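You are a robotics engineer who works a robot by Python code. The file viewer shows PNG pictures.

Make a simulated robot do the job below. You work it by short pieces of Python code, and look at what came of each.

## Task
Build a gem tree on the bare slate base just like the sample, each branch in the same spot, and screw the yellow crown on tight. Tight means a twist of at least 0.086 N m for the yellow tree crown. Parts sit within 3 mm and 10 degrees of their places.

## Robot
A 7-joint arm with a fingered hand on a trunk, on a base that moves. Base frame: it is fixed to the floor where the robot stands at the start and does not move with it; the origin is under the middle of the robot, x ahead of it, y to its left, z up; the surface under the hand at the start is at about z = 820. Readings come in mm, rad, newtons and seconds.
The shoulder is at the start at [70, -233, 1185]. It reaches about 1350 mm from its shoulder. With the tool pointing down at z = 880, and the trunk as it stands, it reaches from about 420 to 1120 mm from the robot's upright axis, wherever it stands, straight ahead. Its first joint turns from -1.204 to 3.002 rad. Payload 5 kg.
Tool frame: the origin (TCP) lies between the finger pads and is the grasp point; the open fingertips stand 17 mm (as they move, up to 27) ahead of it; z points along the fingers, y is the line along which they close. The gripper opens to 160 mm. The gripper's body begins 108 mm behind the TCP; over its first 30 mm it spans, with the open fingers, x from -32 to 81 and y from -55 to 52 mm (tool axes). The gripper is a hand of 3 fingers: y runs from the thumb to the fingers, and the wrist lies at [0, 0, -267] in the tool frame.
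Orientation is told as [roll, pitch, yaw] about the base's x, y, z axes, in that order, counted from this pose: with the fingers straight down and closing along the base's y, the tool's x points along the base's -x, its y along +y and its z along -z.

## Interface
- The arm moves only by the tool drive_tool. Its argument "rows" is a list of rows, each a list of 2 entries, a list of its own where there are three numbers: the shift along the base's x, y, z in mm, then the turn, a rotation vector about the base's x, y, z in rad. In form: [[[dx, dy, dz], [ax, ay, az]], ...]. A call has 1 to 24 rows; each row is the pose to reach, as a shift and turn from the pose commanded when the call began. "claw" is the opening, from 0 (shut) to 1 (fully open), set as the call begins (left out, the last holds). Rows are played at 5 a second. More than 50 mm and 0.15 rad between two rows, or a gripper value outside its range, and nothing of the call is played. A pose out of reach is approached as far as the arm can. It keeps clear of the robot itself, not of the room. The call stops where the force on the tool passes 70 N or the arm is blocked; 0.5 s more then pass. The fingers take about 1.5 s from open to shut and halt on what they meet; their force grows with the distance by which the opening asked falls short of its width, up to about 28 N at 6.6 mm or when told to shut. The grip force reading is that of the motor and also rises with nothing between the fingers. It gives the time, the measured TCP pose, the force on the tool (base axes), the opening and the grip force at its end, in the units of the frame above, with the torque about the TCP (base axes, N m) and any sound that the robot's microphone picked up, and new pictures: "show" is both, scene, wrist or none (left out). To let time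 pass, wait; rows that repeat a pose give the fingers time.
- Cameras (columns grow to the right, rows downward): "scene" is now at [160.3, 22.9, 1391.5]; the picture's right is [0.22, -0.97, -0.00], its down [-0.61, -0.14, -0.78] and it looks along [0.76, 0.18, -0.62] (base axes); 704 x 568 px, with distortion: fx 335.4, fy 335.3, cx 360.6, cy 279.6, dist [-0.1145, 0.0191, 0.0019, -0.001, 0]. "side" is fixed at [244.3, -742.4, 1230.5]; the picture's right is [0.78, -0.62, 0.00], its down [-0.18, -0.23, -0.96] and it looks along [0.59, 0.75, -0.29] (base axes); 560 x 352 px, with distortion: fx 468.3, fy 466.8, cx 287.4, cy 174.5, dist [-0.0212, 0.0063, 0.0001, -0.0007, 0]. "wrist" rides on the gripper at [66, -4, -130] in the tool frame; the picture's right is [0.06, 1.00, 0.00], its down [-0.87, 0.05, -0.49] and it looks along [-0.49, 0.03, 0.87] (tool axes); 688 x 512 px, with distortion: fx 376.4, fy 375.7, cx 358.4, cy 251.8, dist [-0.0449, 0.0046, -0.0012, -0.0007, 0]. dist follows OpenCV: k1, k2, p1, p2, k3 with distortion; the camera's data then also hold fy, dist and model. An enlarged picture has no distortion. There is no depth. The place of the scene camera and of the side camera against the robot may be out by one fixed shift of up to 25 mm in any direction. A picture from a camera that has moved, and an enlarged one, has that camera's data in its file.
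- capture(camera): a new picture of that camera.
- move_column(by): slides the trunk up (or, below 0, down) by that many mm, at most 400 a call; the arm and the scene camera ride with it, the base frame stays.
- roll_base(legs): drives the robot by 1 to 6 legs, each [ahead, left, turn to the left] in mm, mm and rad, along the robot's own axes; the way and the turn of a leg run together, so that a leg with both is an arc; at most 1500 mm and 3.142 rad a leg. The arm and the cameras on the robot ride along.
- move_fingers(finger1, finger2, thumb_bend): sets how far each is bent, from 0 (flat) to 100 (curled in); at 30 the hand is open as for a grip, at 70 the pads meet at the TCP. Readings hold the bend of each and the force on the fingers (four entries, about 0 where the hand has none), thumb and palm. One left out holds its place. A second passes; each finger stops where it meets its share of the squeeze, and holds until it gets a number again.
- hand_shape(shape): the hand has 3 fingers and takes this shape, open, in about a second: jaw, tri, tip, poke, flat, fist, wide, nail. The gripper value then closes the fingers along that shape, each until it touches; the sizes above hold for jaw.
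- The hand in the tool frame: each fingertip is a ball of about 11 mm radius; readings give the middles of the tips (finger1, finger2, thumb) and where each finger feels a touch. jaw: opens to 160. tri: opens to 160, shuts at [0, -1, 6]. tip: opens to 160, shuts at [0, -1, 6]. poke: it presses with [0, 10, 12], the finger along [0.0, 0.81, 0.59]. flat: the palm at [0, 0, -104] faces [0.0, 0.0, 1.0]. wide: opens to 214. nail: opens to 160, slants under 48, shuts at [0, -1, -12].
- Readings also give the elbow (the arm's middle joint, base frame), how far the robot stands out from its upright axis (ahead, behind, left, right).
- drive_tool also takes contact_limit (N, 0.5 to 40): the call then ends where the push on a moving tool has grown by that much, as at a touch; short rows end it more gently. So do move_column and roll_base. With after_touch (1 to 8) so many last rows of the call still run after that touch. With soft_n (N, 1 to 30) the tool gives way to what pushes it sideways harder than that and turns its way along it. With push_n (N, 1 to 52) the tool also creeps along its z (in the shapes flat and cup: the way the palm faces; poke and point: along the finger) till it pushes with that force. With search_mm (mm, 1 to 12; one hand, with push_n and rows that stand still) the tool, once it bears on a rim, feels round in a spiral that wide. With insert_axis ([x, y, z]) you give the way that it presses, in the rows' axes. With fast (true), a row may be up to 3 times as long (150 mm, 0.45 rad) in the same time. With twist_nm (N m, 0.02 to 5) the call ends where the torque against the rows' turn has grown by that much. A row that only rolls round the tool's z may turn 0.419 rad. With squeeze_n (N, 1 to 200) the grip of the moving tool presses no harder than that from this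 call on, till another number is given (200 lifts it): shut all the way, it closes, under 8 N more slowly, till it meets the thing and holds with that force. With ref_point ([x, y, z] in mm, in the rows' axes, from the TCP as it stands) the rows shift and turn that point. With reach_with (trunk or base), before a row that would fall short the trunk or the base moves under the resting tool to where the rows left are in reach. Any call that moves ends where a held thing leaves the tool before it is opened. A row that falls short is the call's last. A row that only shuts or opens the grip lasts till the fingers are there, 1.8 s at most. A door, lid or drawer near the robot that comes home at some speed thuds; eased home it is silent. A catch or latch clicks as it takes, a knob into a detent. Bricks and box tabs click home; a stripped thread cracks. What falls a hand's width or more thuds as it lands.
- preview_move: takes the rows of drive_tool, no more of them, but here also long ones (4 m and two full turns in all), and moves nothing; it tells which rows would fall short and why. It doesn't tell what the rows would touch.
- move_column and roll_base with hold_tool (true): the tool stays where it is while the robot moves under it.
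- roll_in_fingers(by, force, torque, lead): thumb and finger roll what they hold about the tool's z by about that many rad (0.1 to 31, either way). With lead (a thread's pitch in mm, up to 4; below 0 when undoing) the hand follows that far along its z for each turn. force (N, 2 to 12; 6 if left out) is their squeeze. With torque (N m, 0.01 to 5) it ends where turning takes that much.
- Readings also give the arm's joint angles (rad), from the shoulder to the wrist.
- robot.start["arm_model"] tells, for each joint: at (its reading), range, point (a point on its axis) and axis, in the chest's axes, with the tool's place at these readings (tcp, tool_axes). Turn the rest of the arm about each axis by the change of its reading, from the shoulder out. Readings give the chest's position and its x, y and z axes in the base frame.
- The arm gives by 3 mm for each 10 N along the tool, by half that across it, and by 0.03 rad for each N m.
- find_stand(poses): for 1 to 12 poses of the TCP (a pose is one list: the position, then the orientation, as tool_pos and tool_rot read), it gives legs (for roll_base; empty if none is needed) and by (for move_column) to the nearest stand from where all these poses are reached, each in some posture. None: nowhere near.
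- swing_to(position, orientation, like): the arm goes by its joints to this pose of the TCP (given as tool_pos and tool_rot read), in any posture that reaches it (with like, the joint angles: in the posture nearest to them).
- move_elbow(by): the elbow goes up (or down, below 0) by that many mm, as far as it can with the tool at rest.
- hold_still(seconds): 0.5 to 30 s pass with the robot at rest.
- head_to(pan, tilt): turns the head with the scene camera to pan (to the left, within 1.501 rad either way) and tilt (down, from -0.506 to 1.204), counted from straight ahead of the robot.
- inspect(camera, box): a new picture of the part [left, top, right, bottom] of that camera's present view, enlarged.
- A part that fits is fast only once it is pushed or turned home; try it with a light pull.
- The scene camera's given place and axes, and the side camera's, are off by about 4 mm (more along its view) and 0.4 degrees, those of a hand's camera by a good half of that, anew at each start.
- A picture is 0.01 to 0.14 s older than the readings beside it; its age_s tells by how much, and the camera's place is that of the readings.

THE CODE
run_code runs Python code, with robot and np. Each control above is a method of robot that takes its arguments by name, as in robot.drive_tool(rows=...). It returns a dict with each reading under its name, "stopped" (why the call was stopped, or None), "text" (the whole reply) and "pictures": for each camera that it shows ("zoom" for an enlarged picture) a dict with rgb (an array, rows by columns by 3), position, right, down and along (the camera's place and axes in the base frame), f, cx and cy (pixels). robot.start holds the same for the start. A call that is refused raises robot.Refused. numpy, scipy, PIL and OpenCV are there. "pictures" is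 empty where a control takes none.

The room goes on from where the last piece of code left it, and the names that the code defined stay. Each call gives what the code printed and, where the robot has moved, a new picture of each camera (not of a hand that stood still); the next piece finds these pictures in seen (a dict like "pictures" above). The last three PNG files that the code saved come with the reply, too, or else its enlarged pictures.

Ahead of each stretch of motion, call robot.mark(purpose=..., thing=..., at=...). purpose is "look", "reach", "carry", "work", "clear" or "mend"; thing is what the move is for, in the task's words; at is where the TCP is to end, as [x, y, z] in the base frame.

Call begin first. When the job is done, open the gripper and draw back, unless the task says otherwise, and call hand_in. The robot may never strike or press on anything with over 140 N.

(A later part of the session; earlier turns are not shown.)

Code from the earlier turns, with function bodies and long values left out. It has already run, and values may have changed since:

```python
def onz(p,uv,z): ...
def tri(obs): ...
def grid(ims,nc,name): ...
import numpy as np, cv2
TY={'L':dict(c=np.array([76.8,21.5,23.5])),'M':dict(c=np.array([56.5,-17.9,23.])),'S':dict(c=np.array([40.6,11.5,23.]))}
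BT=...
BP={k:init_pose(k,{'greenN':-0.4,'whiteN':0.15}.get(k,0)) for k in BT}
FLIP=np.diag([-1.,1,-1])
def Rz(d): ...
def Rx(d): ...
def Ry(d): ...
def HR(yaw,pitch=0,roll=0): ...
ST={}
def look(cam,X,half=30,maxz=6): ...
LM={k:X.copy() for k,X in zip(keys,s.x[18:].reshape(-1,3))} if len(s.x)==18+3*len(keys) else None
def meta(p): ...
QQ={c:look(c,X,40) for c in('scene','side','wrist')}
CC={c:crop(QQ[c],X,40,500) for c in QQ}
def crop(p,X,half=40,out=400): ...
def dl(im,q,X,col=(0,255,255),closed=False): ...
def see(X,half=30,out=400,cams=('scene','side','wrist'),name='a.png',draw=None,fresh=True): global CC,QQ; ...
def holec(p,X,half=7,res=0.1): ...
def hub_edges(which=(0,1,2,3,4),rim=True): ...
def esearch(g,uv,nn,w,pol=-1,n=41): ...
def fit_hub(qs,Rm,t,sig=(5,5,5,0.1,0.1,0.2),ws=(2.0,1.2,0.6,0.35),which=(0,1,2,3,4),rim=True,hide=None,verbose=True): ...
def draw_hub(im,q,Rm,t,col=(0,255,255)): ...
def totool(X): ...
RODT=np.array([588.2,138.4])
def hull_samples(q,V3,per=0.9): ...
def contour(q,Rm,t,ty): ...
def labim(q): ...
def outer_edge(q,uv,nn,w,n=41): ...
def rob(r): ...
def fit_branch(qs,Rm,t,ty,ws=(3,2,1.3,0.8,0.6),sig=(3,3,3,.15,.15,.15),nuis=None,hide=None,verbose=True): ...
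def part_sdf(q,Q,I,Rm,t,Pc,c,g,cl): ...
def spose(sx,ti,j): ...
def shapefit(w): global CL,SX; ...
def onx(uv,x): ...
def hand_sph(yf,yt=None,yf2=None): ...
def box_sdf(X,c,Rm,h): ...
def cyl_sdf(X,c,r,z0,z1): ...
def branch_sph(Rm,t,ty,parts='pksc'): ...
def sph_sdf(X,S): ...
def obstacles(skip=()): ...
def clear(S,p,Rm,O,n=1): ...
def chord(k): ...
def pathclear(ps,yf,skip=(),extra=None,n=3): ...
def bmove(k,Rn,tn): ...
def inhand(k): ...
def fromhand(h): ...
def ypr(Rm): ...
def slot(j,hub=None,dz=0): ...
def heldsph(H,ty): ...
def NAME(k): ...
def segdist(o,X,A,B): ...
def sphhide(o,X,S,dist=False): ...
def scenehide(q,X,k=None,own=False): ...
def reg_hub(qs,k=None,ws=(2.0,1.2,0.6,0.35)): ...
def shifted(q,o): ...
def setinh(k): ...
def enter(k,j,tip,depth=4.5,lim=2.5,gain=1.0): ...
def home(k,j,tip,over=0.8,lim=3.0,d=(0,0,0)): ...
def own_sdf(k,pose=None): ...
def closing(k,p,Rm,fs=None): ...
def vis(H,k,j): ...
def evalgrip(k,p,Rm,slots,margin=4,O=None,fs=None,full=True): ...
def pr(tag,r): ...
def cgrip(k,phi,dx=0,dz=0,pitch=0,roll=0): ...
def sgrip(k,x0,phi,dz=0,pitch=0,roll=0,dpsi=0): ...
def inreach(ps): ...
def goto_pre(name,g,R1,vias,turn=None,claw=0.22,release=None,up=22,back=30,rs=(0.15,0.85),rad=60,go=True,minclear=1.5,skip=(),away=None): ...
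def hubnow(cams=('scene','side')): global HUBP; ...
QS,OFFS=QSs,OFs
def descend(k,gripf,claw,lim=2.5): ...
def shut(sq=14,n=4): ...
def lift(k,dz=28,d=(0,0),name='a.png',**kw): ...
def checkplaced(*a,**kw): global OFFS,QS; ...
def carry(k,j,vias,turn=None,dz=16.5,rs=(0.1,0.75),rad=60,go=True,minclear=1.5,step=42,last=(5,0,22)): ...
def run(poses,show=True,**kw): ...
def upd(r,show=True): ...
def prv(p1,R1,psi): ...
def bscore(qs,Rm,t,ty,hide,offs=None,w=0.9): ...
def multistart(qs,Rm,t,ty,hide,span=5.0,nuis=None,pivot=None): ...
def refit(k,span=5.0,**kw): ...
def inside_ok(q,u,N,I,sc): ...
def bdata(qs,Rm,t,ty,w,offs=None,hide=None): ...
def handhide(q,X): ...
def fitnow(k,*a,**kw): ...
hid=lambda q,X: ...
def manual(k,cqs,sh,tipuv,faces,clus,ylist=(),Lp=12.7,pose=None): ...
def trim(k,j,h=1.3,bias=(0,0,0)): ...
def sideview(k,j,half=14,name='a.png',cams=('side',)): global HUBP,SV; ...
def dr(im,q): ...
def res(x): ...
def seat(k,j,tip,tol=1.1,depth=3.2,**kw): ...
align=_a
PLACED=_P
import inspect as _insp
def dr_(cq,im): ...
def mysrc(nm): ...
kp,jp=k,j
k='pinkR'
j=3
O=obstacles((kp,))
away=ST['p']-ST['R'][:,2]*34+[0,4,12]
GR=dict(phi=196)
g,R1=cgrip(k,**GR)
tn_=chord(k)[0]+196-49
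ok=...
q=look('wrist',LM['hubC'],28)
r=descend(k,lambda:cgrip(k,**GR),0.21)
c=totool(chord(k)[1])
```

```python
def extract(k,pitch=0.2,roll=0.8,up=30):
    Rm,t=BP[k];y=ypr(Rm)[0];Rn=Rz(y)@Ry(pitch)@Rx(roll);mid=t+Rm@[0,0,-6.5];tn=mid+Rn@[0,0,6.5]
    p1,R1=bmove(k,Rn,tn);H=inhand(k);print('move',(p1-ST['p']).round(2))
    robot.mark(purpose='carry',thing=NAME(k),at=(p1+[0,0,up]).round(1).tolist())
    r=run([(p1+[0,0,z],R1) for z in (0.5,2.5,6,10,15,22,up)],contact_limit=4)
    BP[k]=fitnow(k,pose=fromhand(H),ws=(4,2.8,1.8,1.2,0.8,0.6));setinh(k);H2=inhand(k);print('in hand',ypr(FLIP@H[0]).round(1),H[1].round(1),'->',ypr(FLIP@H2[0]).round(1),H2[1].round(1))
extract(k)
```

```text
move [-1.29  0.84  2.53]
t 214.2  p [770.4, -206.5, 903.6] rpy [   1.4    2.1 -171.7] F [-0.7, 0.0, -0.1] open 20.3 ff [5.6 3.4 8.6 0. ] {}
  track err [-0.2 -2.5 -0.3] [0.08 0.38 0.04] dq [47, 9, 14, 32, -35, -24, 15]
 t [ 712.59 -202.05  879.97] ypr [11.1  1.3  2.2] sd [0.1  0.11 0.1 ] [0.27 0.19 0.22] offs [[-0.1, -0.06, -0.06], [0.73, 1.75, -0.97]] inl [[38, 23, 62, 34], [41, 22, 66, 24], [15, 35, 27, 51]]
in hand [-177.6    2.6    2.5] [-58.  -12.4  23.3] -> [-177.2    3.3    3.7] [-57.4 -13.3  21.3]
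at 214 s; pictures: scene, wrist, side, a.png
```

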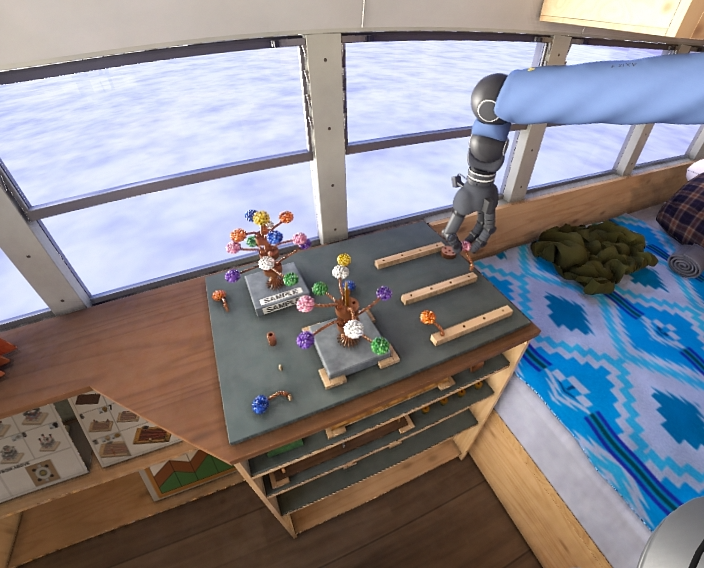

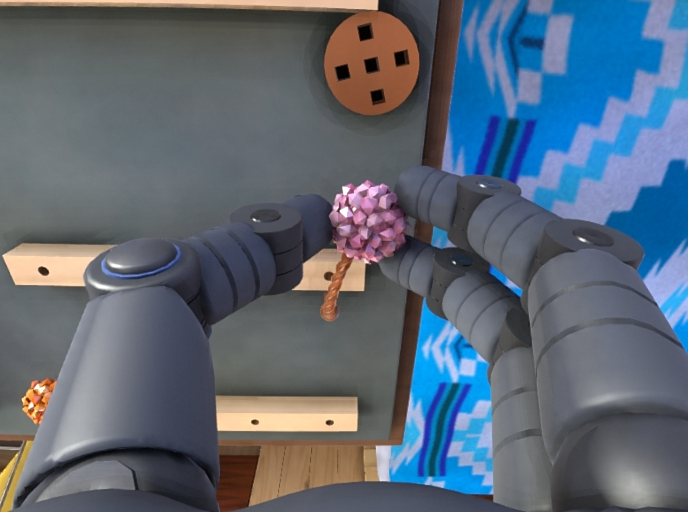

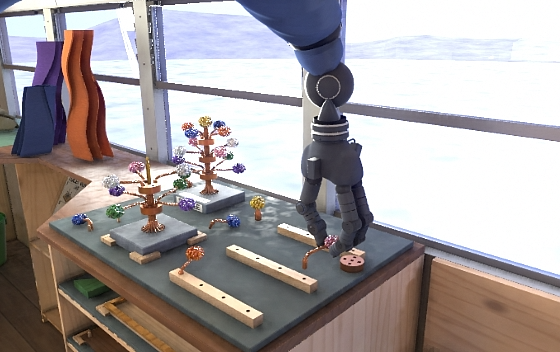

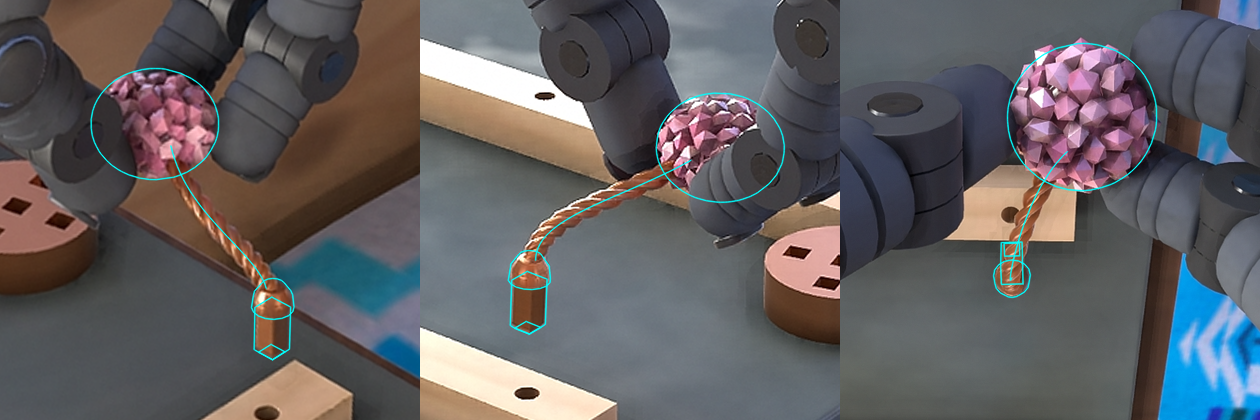

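```python
ok=carry(k,j,[[750,-190,970],[620,-20,1030]],dz=20.5,rs=(0.05,0.8),last=(8,0,22),minclear=3.5,rad=50)
if ok: tip=align(k,j,wide=True,ws=(3.5,2.5,1.5,0.9,0.6))
```

```text
16 [ 3.8  3.7 98.8] [ 588.    67.3 1001.8]
clear [((5.3, 15), 'rod'), ((6.9, 15), 'stack'), ((12.5, 15), 'whiteN'), ((13.3, 15), 'whiteF'), ((24.3, 0), 'rack2')]
t 217.9  p [587.7, 68.4, 1002.4] rpy [ 4.   3.7 98.9] F [0.0, 0.3, -1.5] open 19.4 ff [5.6 4.1 8.2 0. ] {}
  track err [-0.3  1.1  0.6] [-0.02  0.12  0.09] dq [157, -292, 173, 450, 26, 226, 2271]
hub ypr [11.4  0.2 -0.4] offs [[-0.2, 0.11, -0.21], [-0.06, -0.1, -0.37], [1.17, 1.37, -0.84]] inl [(77, 77), (61, 67), (59, 62)]
 t [588.92 125.05 979.75] ypr [-78.8   1.8  -0.4] sd [0.06 0.04 0.09] [0.2  0.55 0.33] offs [] inl [[30, 22, 0, 0], [6, 0, 0, 0], [7, 21, 0, 0], [0, 0, 67, 3], [0, 0, 0, 40], [0, 0, 33, 48]]
 slip in hand: peg [-0.25 -0.15  2.57] turn [ 0.   1.8 -0.2]
 TIP (out,left,up) [-1.63 -2.05 10.98] shoulder [-1.13 -2.01 24.17] ypr [-0.2  2.2 -0.2]
at 218 s; pictures: scene, wrist, side, a.png
```

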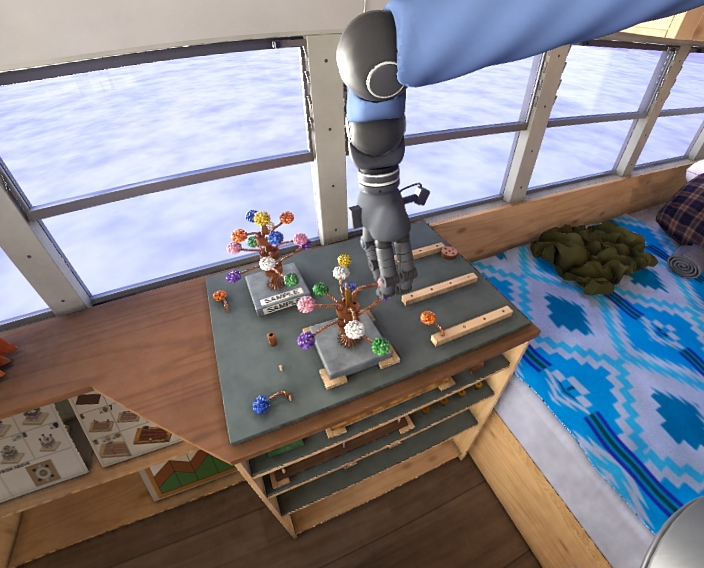

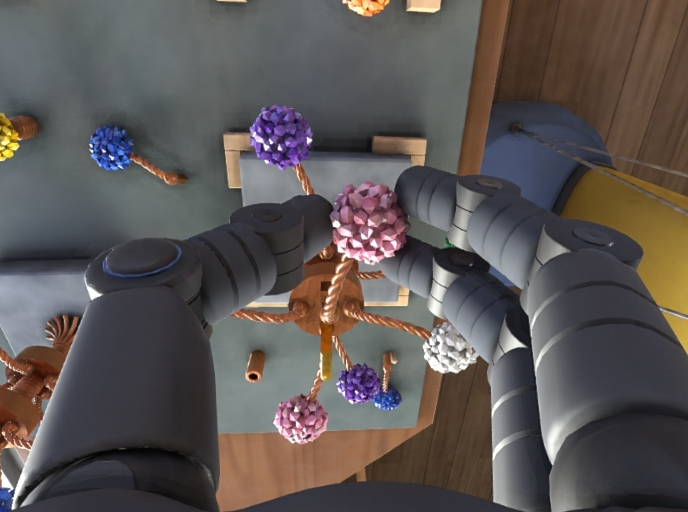

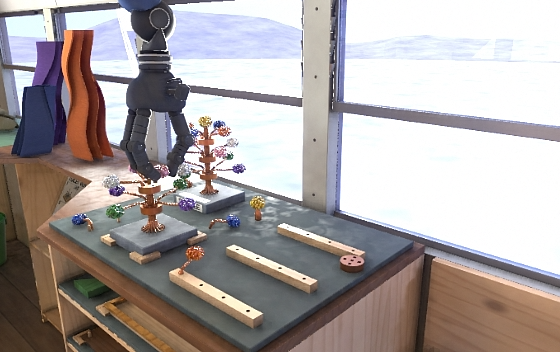

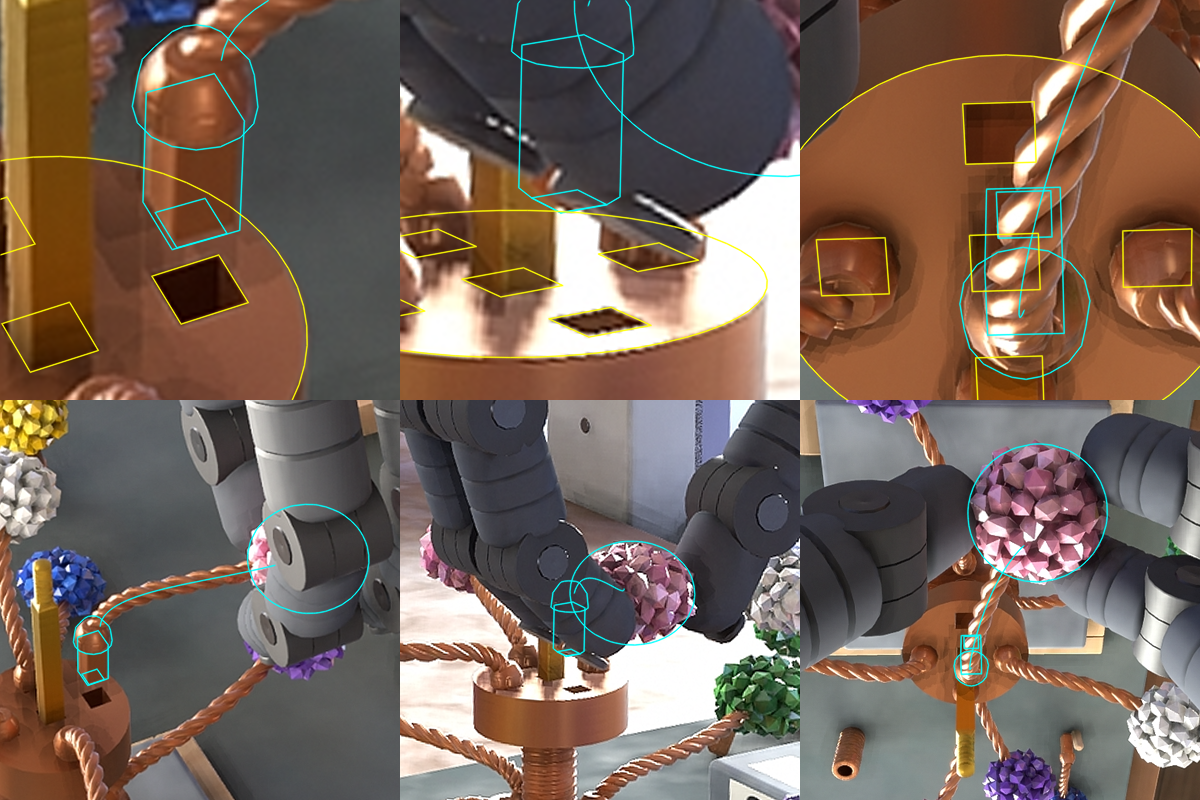

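```python
trim(k,j,h=2.3);tip=align(k,j)
print(clear(hand_sph(21)[0],ST['p']-[0,0,tip[2]+14],ST['R'],obstacles((k,)),3))
```

```text
move [ 2.07  0.08 -6.64] [-2.1 -0.6  0.2]
t 219.0  p [589.6, 68.2, 995.2] rpy [ 3.6  5.7 98.9] F [-0.4, 1.0, -0.3] open 19.4 ff [5.7 4.  8.3 0.1] {}
  track err [-0.2 -0.3 -0.6] [ 0.11 -0.09 -0.18] dq [-9, -26, -4, 0, -10, -24, 14]
hub ypr [10.7  0.  -0.3] offs [[-0.2, 0.16, -0.23], [0.02, -0.11, -0.3], [0.41, 0.28, -1.27]] inl [(62, 64), (50, 62), (53, 54)]
 t [591.27 124.9  970.99] ypr [-77.8  -0.6   1.3] sd [0.07 0.05 0.1 ] [0.2  0.46 0.31] offs [] inl [[31, 25, 0, 0], [2, 0, 0, 0], [3, 28, 0, 0], [0, 0, 67, 4], [0, 0, 0, 37], [0, 0, 30, 48]]
 slip in hand: peg [-0.01 -0.2  -0.33] turn [ 1.4 -0.4  0.9]
 TIP (out,left,up) [-0.52  0.81  2.21] shoulder [-0.58  0.49 15.41] ypr [ 1.4 -0.3  1.4]
[(20.7, 'purpleM'), (34.9, 'stack'), (39.1, 'whiteN')]
at 219 s; pictures: scene, wrist, side, a.png
```

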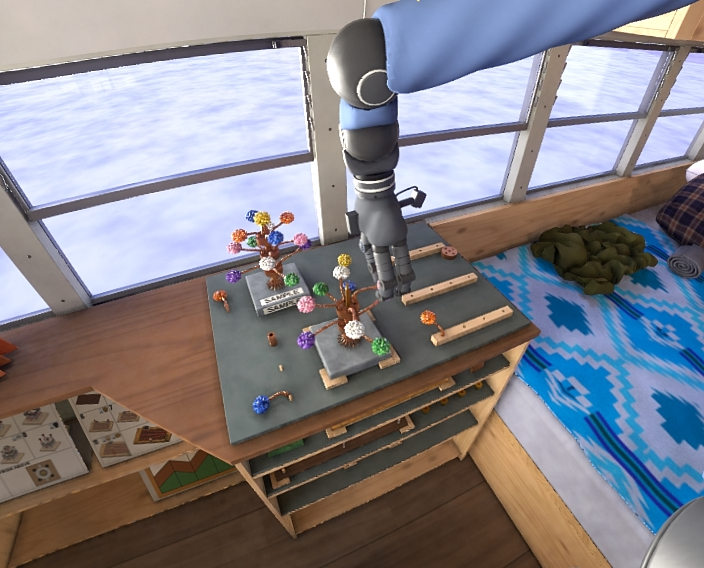

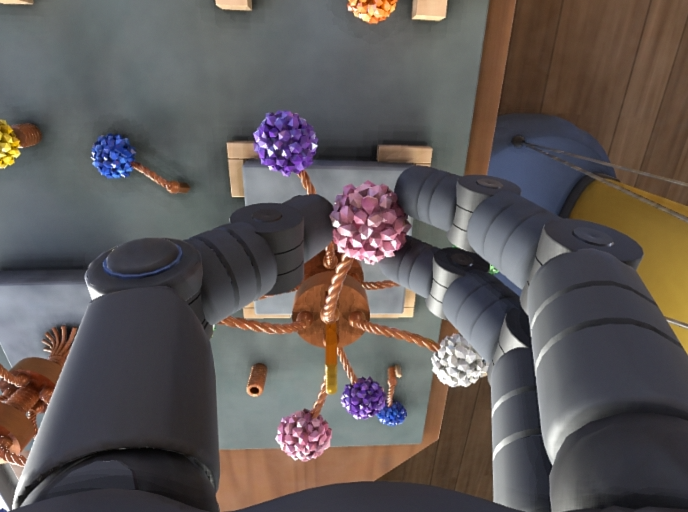

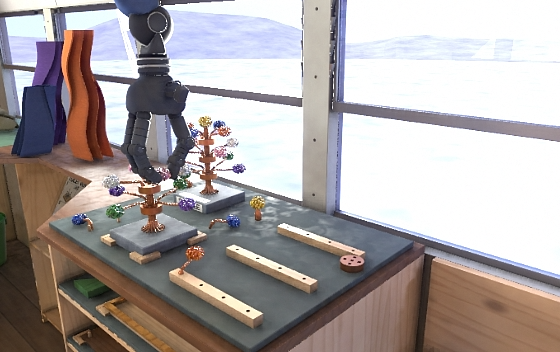

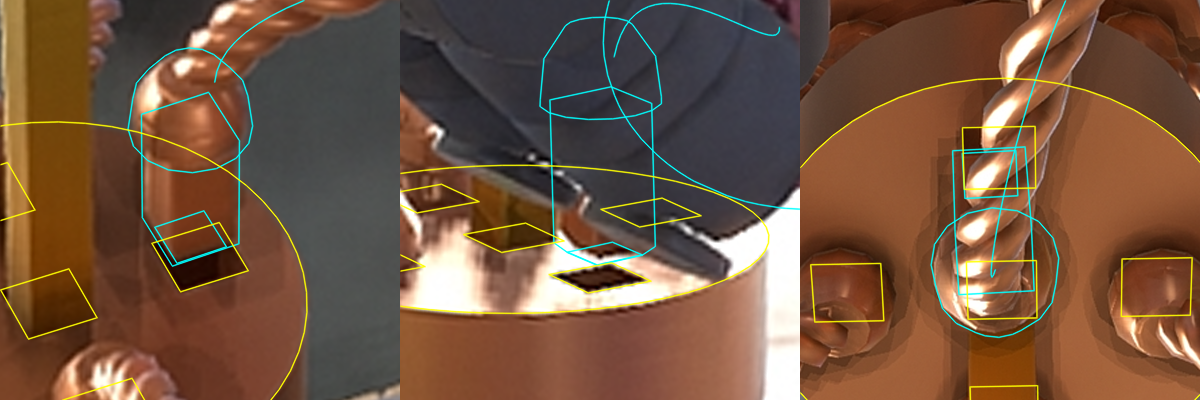

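```python
tip=seat(k,j,tip,tol=1.3)
```

```text
t 220.4  p [590.6, 68.7, 990.4] rpy [ 3.6  5.6 98.9] F [-0.2, -0.3, 0.3] open 19.4 ff [5.7 4.  8.3 0.1] {}
  track err [1.7 1.2 0.6] [0.11 0.02 0.06] dq [-8, 2, -2, 2, 1, -9, 0]
hub ypr [10.7  0.3 -0.7] offs [[-0.16, 0.16, -0.19], [0.68, -0.46, -0.6], [0.85, 0.04, -1.09]] inl [(55, 58), (29, 37), (53, 53)]
 t [591.01 124.24 965.49] ypr [-79.1  -0.2  -2.2] sd [0.08 0.07 0.15] [0.25 0.92 0.43] offs [] inl [[5, 23, 0, 0], [0, 0, 0, 0], [2, 29, 0, 0], [0, 0, 67, 3], [0, 0, 0, 38], [0, 0, 32, 49]]
 slip in hand: peg [-0.11 -0.21  0.05] turn [-3.4  0.5 -1.2]
 TIP (out,left,up) [-0.07 -0.37 -3.37] shoulder [0.04 0.07 9.82] ypr [ 0.1  0.5 -1.9]
t 222.1  p [589.6, 68.1, 979.1] rpy [ 3.6  5.6 98.9] F [0.8, -0.8, 0.2] open 19.4 ff [5.6 3.9 8.3 0. ] {}
  track err [-1.  -0.6 -0.6] [0. 0. 0.] dq [-16, 2, -3, 7, 6, -21, 7]
hub ypr [10.7  0.2 -0.2] offs [[-0.16, 0.12, -0.17], [0.04, -0.16, -0.44], [1.41, 0.25, -0.91]] inl [(49, 50), (11, 14), (53, 53)]
 t [590.85 123.88 955.46] ypr [-78.8   0.3  -0.1] sd [0.12 0.12 0.17] [0.29 1.44 0.55] offs [] inl [[0, 11, 0, 0], [0, 0, 0, 0], [0, 26, 0, 0], [0, 0, 64, 3], [0, 0, 0, 32], [0, 0, 33, 52]]
 slip in hand: peg [-0.16  0.39  0.41] turn [1.9 0.4 0.2]
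 TIP (out,left,up) [  0.14  -0.09 -13.28] shoulder [ 0.24 -0.11 -0.08] ypr [0.4 0.5 0.1]
at 222 s; pictures: scene, wrist, side, b.png
```

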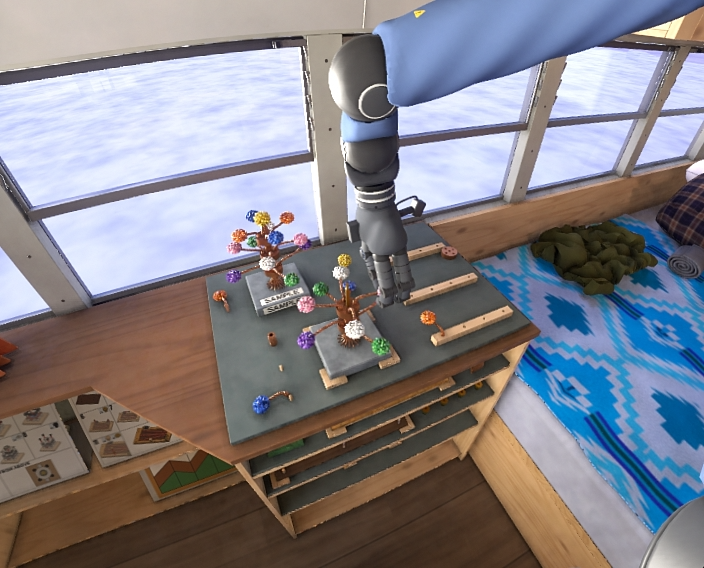

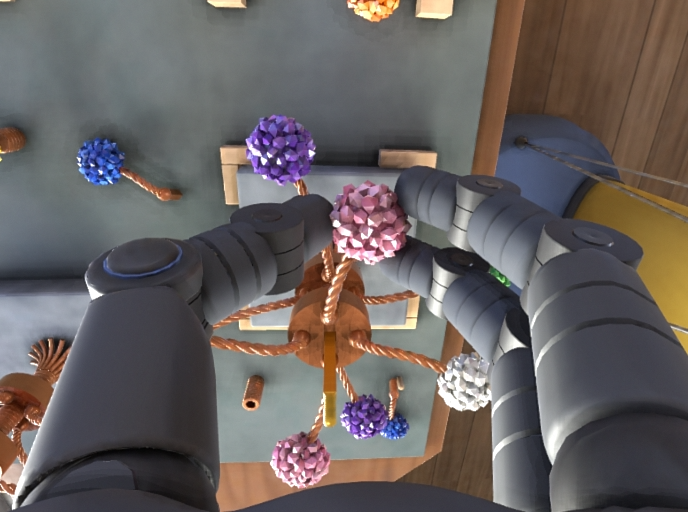

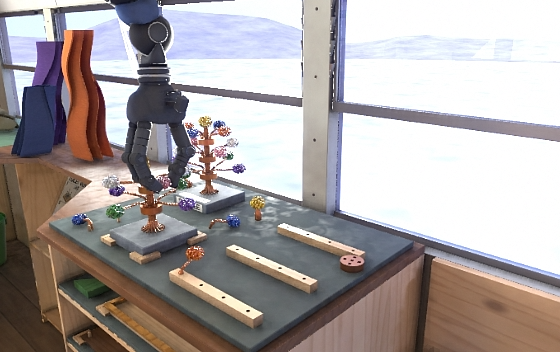

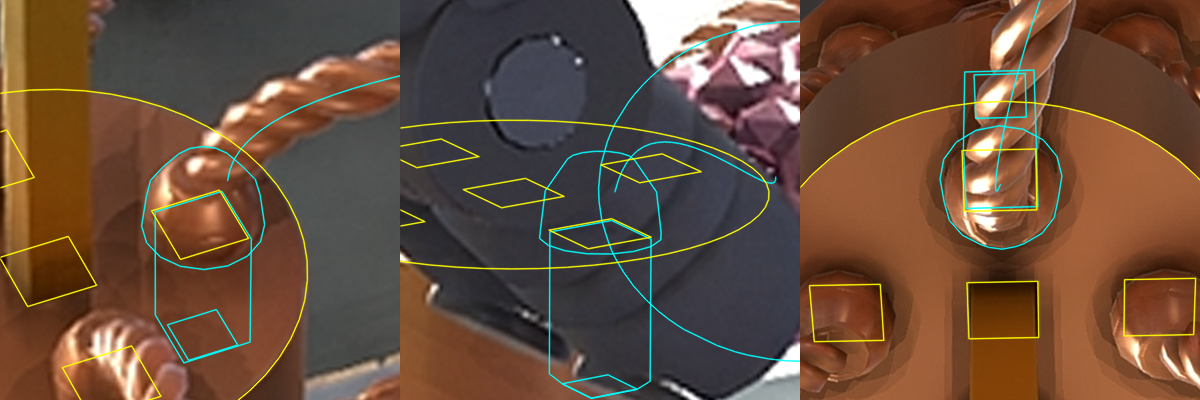

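```python
kp,jp=k,j
BP[kp]=(slot(jp)[0]@Ry(3),slot(jp)[1]);PLACED.append(kp)
top=np.array([632.4,292.4,862.9]);O=obstacles(('spB',))
for psi in range(-75,200,15):
    R=HR(psi);p=top-R@[1.1,3.6,-1.5]
    c=min(clear(hand_sph(21)[0],p+[0,0,dz],R,O,1)[0] for dz in (0,15,30,60,90,120))
    p2=np.r_[RODT,955.5+2+31]-R@[1.1,3.6,-1.5]
    print(psi,c,'place',clear(hand_sph(22)[0],p2,R,obstacles(('rod','stack')),2))
```

```text
-75 (7.7, 'sample') place [(-0.4, 'whiteF'), (5.7, 'whiteN')]
-60 (13.3, 'purpleR') place [(1.1, 'whiteN'), (4.1, 'whiteF')]
-45 (2.9, 'pinkL') place [(0.1, 'whiteN'), (3.2, 'pinkL')]
-30 (-4.5, 'pinkL') place [(0.1, 'pinkL'), (1.8, 'whiteN')]
-15 (-0.0, 'pinkL') place [(0.9, 'pinkL'), (2.8, 'pinkR')]
0 (12.8, 'pinkL') place [(-0.6, 'pinkR'), (3.3, 'pinkL')]
15 (24.0, 'pinkL') place [(-0.8, 'pinkR'), (6.6, 'pinkL')]
30 (14.7, 'pinkL') place [(1.7, 'pinkL'), (3.9, 'pinkR')]
45 (2.6, 'pinkL') place [(0.8, 'pinkL'), (3.6, 'whiteF')]
60 (-0.3, 'pinkL') place [(0.1, 'whiteF'), (1.4, 'pinkL')]
75 (-2.7, 'sample') place [(0.9, 'whiteF'), (1.9, 'whiteN')]
90 (0.2, 'sample') place [(0.0, 'whiteN'), (3.1, 'whiteF')]
105 (12.7, 'sample') place [(-0.6, 'whiteN'), (7.0, 'whiteF')]
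120 (12.1, 'pinkL') place [(2.1, 'whiteF'), (5.0, 'whiteN')]
135 (5.5, 'pinkL') place [(1.0, 'whiteF'), (3.2, 'pinkR')]
150 (0.5, 'sample') place [(-0.2, 'pinkR'), (1.2, 'whiteF')]
165 (-3.8, 'sample') place [(0.6, 'pinkR'), (2.7, 'pinkL')]
180 (4.3, 'sample') place [(-0.2, 'pinkL'), (3.0, 'pinkR')]
195 (16.8, 'pinkL') place [(-0.5, 'pinkL'), (6.7, 'pinkR')]
at 222 s; pictures: none, as the robot has not moved
```

```python
R1=HR(15);g=top-R1@[1.1,3.6,-1.5]
away=ST['p']+[0,-2,40]
ok=goto_pre('second spacer',g,R1,[[600,110,1075],[632,285,1050]],claw=0.2,release=NAME(kp),away=away,up=30,skip=('spB',),rs=(0.1,0.7),rad=40,minclear=2.5)
if ok:
    see(top-[0,0,8],half=28,out=450);checkplaced(kp,jp)
```

```text
17 [ 0.  0. 15.] [634.4 289.2 861.4]
clear [((1.4, 0), 'pinkR'), ((26.6, 0), 'purpleM'), ((27.2, 16), 'greenN'), ((28.0, 15), 'pinkL'), ((28.9, 16), 'sample')]
NOT MOVED
at 222 s; pictures: scene, wrist, side
```

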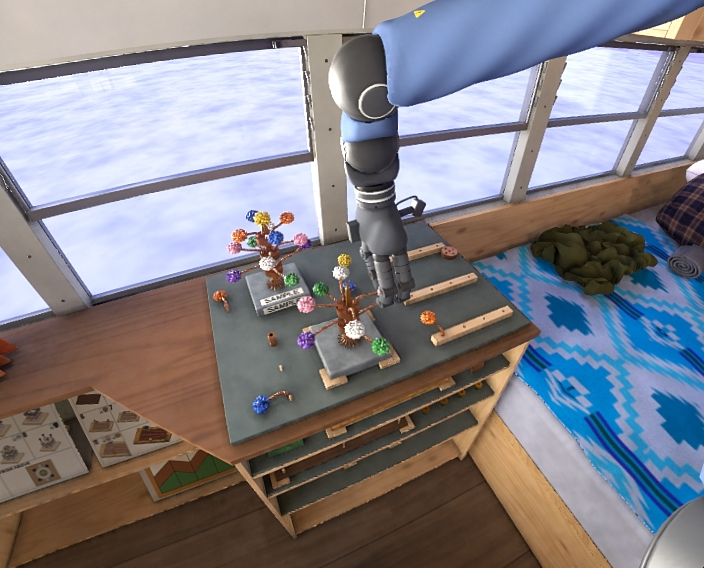

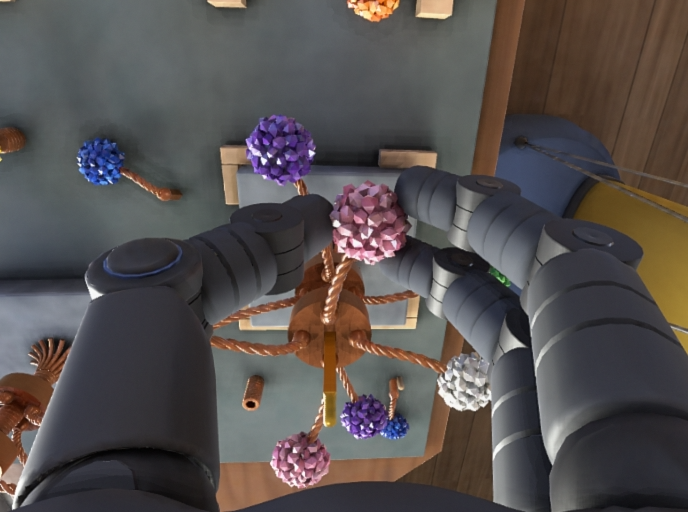

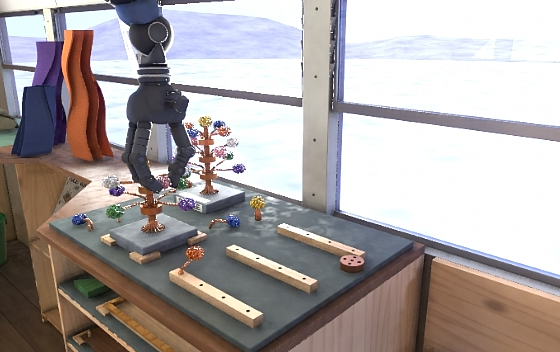

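```python
away=ST['p']+[0,-2,42]
ok=goto_pre('second spacer',g,R1,[[600,110,1075],[632,285,1050]],claw=0.23,release=NAME(kp),away=away,up=30,skip=('spB',),rs=(0.12,0.7),rad=35,minclear=2.5)
if ok:
    see(top-[0,0,8],half=28,out=450);checkplaced(kp,jp)
```

```text
17 [ 0.  0. 15.] [634.4 289.2 861.4]
clear [((3.5, 0), 'pinkR'), ((25.6, 16), 'greenN'), ((26.5, 0), 'purpleM'), ((28.0, 15), 'pinkL'), ((28.7, 16), 'sample')]
t 227.2  p [634.2, 290.2, 893.2] rpy [ 0.2  0.2 15.1] F [-0.5, 0.0, 0.3] open 35.5 ff [0.1 0.  0.1 0.1] {}
  track err [-0.2  1.   1.8] [0.12 0.21 0.07] dq [-264, -307, 152, -206, 101, -150, 1658]
hub ypr [10.7  0.2  0.2] offs [[-0.25, 0.02, -0.24], [-0.09, -0.09, -0.37]] inl [(50, 51), (26, 27)]
hub ypr [10.7  0.2  0.1] offs [[-0.24, 0.02, -0.23], [-0.06, -0.1, -0.38]] inl [(50, 51), (26, 27)]
 t [589.44 124.06 956.97] ypr [-77.8   4.2   1.4] sd [0.19 0.17 0.2 ] [0.32 1.8  0.54] offs [[-0.0, -0.02, -0.01]] inl [[0, 16, 64, 50], [0, 3, 7, 48]]
 seated pinkR shoulder [-0.19 -1.47  1.48] ypr [1.5 4.1 1.6] cluster off [ 1.6 -0.5 -3.1]
at 227 s; pictures: scene, wrist, side, a.png, b.png
```

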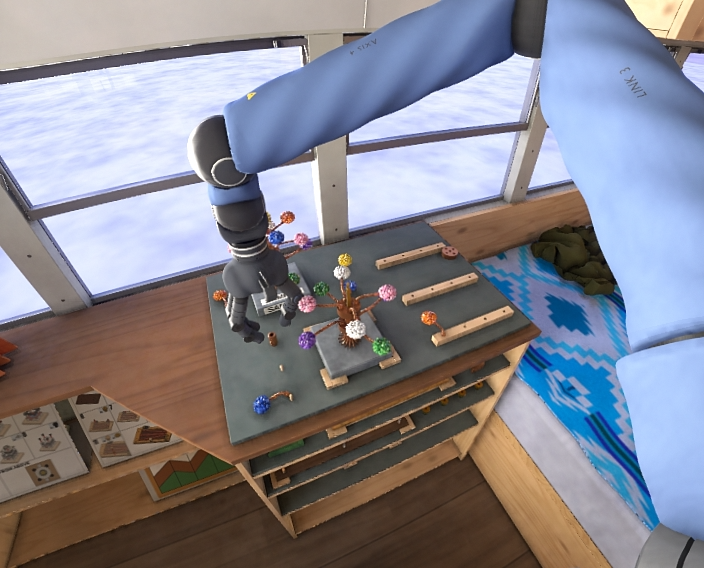

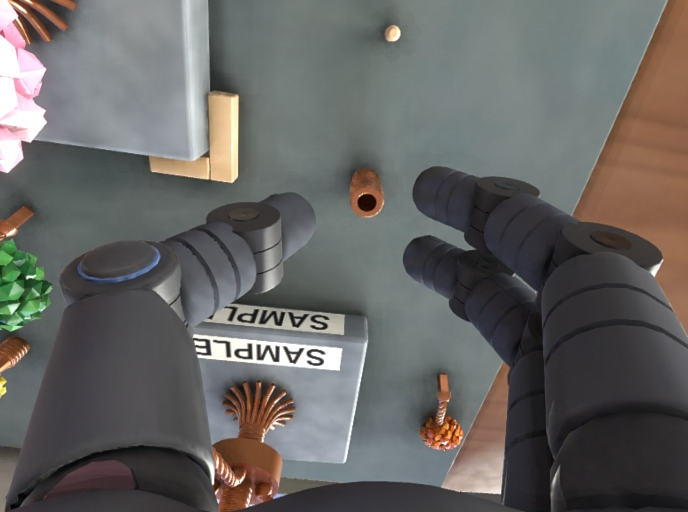

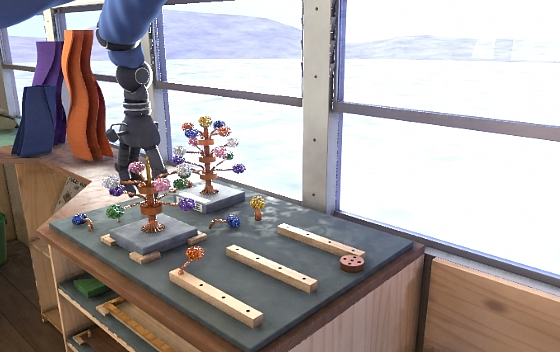

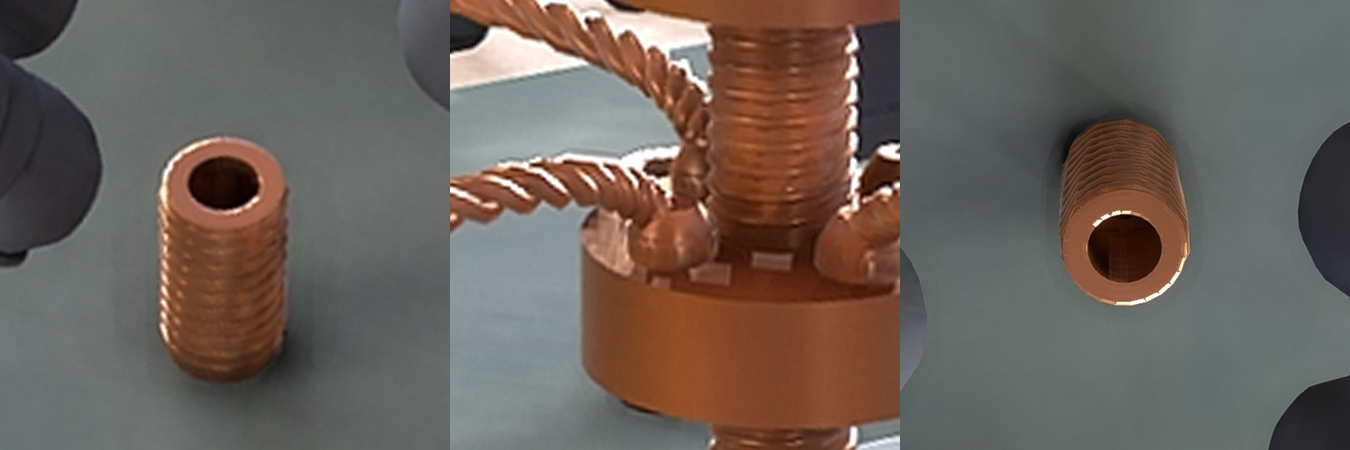

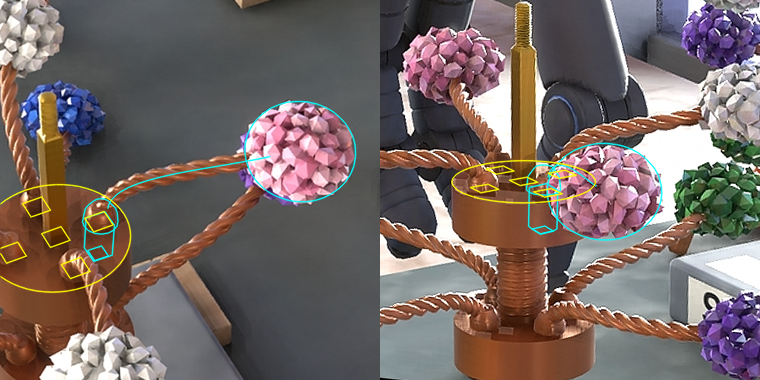

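```python
X,e=tri([(CC['scene'],(223.0,184.0)),(CC['wrist'],(224.8,248.5))]);print(X,e)
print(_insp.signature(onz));Xw=onz(CC['wrist'],(224.8,248.5),862.9);print(Xw,onz(CC['scene'],(223,184),862.9))
ims=[crop(look(c,slot(3)[1],20),slot(3)[1]+[0,0,3],14,450)['rgb'] for c in ('side','scene')]
grid(ims,2,'a.png')
```

```text
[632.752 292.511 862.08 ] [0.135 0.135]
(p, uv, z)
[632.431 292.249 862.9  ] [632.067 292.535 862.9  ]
at 227 s; pictures: a.png
```

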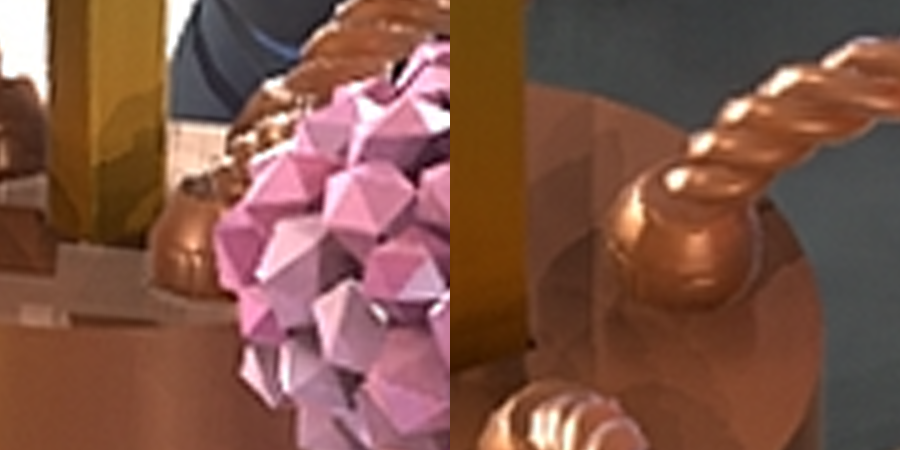

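```python
print(mysrc('cal')[-1][1]);print(mysrc('look')[-1][1]);print(mysrc('snap')[-1][1])
rc=robot.capture(camera='wrist');pw=rc['pictures']['wrist'];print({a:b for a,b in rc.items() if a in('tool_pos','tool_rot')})
print(totool(np.array(pw['position'])),totool(np.array(CC['wrist']['position'])),ST['p'])
```

```text
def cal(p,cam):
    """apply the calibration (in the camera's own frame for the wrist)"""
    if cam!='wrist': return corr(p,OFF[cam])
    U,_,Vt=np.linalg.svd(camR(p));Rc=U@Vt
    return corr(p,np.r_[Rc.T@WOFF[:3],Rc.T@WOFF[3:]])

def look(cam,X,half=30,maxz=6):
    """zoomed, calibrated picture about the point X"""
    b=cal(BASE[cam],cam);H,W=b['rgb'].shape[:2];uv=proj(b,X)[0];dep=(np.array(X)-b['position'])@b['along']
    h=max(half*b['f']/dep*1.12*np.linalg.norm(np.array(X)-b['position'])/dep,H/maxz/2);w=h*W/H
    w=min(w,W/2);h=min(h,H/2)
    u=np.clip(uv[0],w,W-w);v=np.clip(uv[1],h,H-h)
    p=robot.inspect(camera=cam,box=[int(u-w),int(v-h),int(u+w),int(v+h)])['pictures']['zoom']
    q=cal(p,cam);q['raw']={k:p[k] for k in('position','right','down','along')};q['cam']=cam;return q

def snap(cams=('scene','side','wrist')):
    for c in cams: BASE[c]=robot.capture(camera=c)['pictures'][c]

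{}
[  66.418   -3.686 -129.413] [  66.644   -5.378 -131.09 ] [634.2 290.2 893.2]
at 227 s; pictures: none, as the robot has not moved
```

```python
top=np.array([632.45,292.3,862.9]);R1=HR(15);g=top-R1@[1.0,3.4,-1.5];d=g-ST['p'];print(d)
robot.mark(purpose='reach',thing='second spacer',at=g.round(1).tolist())
ps=[(ST['p']+d*[0.7,0.7,0.2],R1)]+[(ST['p']+d*[1,1,f],R1) for f in(0.45,0.68,0.86,1.0)]
r=run(ps,claw=0.13,contact_limit=2.5)
see(top-[0,0,4],half=25,out=450)
c=holec(QQ['wrist'],top);print(c)
```

```text
[  0.096  -0.925 -31.8  ]
t 229.0  p [635.0, 288.6, 859.9] rpy [ 0.2  0.2 15.1] F [-0.1, -0.1, -0.8] open 20.2 ff [0.  0.  0.1 0. ] {}
  track err [ 0.7 -0.7 -1.5] [0.12 0.21 0.07] dq [-43, -4, -19, -4, 10, -50, -3]
(array([631.859, 292.543, 862.9  ]), 61.81)
at 229 s; pictures: scene, wrist, side, a.png
```

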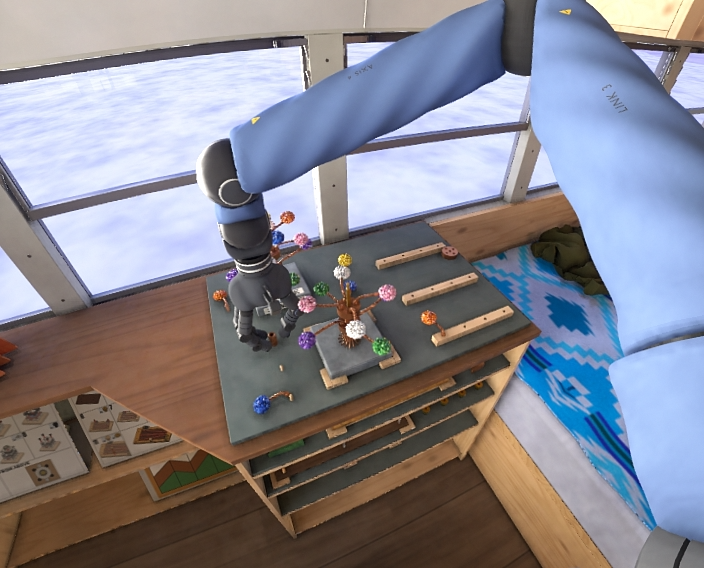

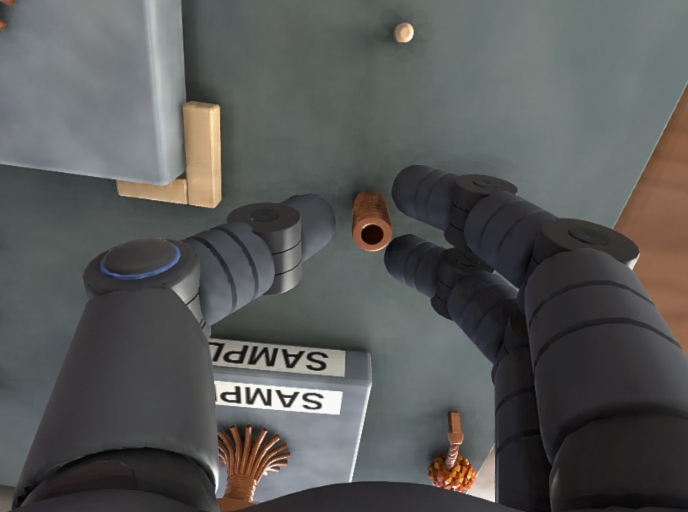

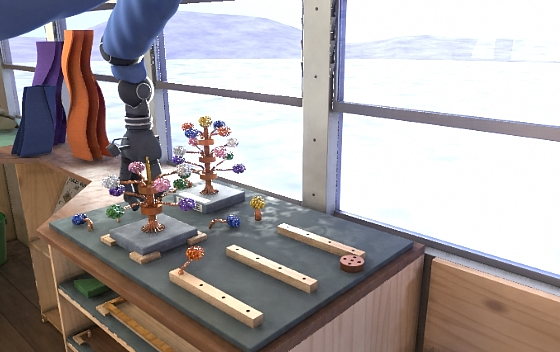

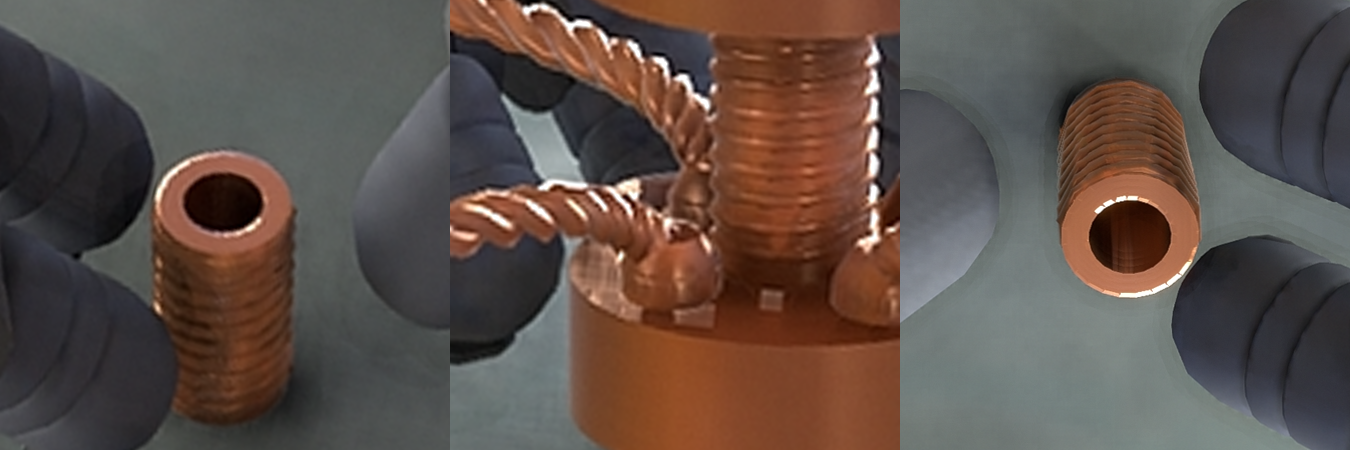

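```python
shut(10,5);print(ST['fingertips'])
see(top-[0,0,8],half=25,out=450)
```

```text
t 230.7  p [635.1, 288.6, 859.8] rpy [ 0.2  0.2 15.1] F [0.1, 0.0, 0.6] open 1.3 ff [5.  4.1 7.6 0.1] {}
  track err [ 0.1  0.  -0.1] [0. 0. 0.] dq [0, 0, 0, 0, 0, 0, 0]
[[14.4, 9.2, 6.2], [-14.7, 8.6, 6.1], [0.2, -10.2, 3.9]]
at 231 s; pictures: scene, wrist, side, a.png
```

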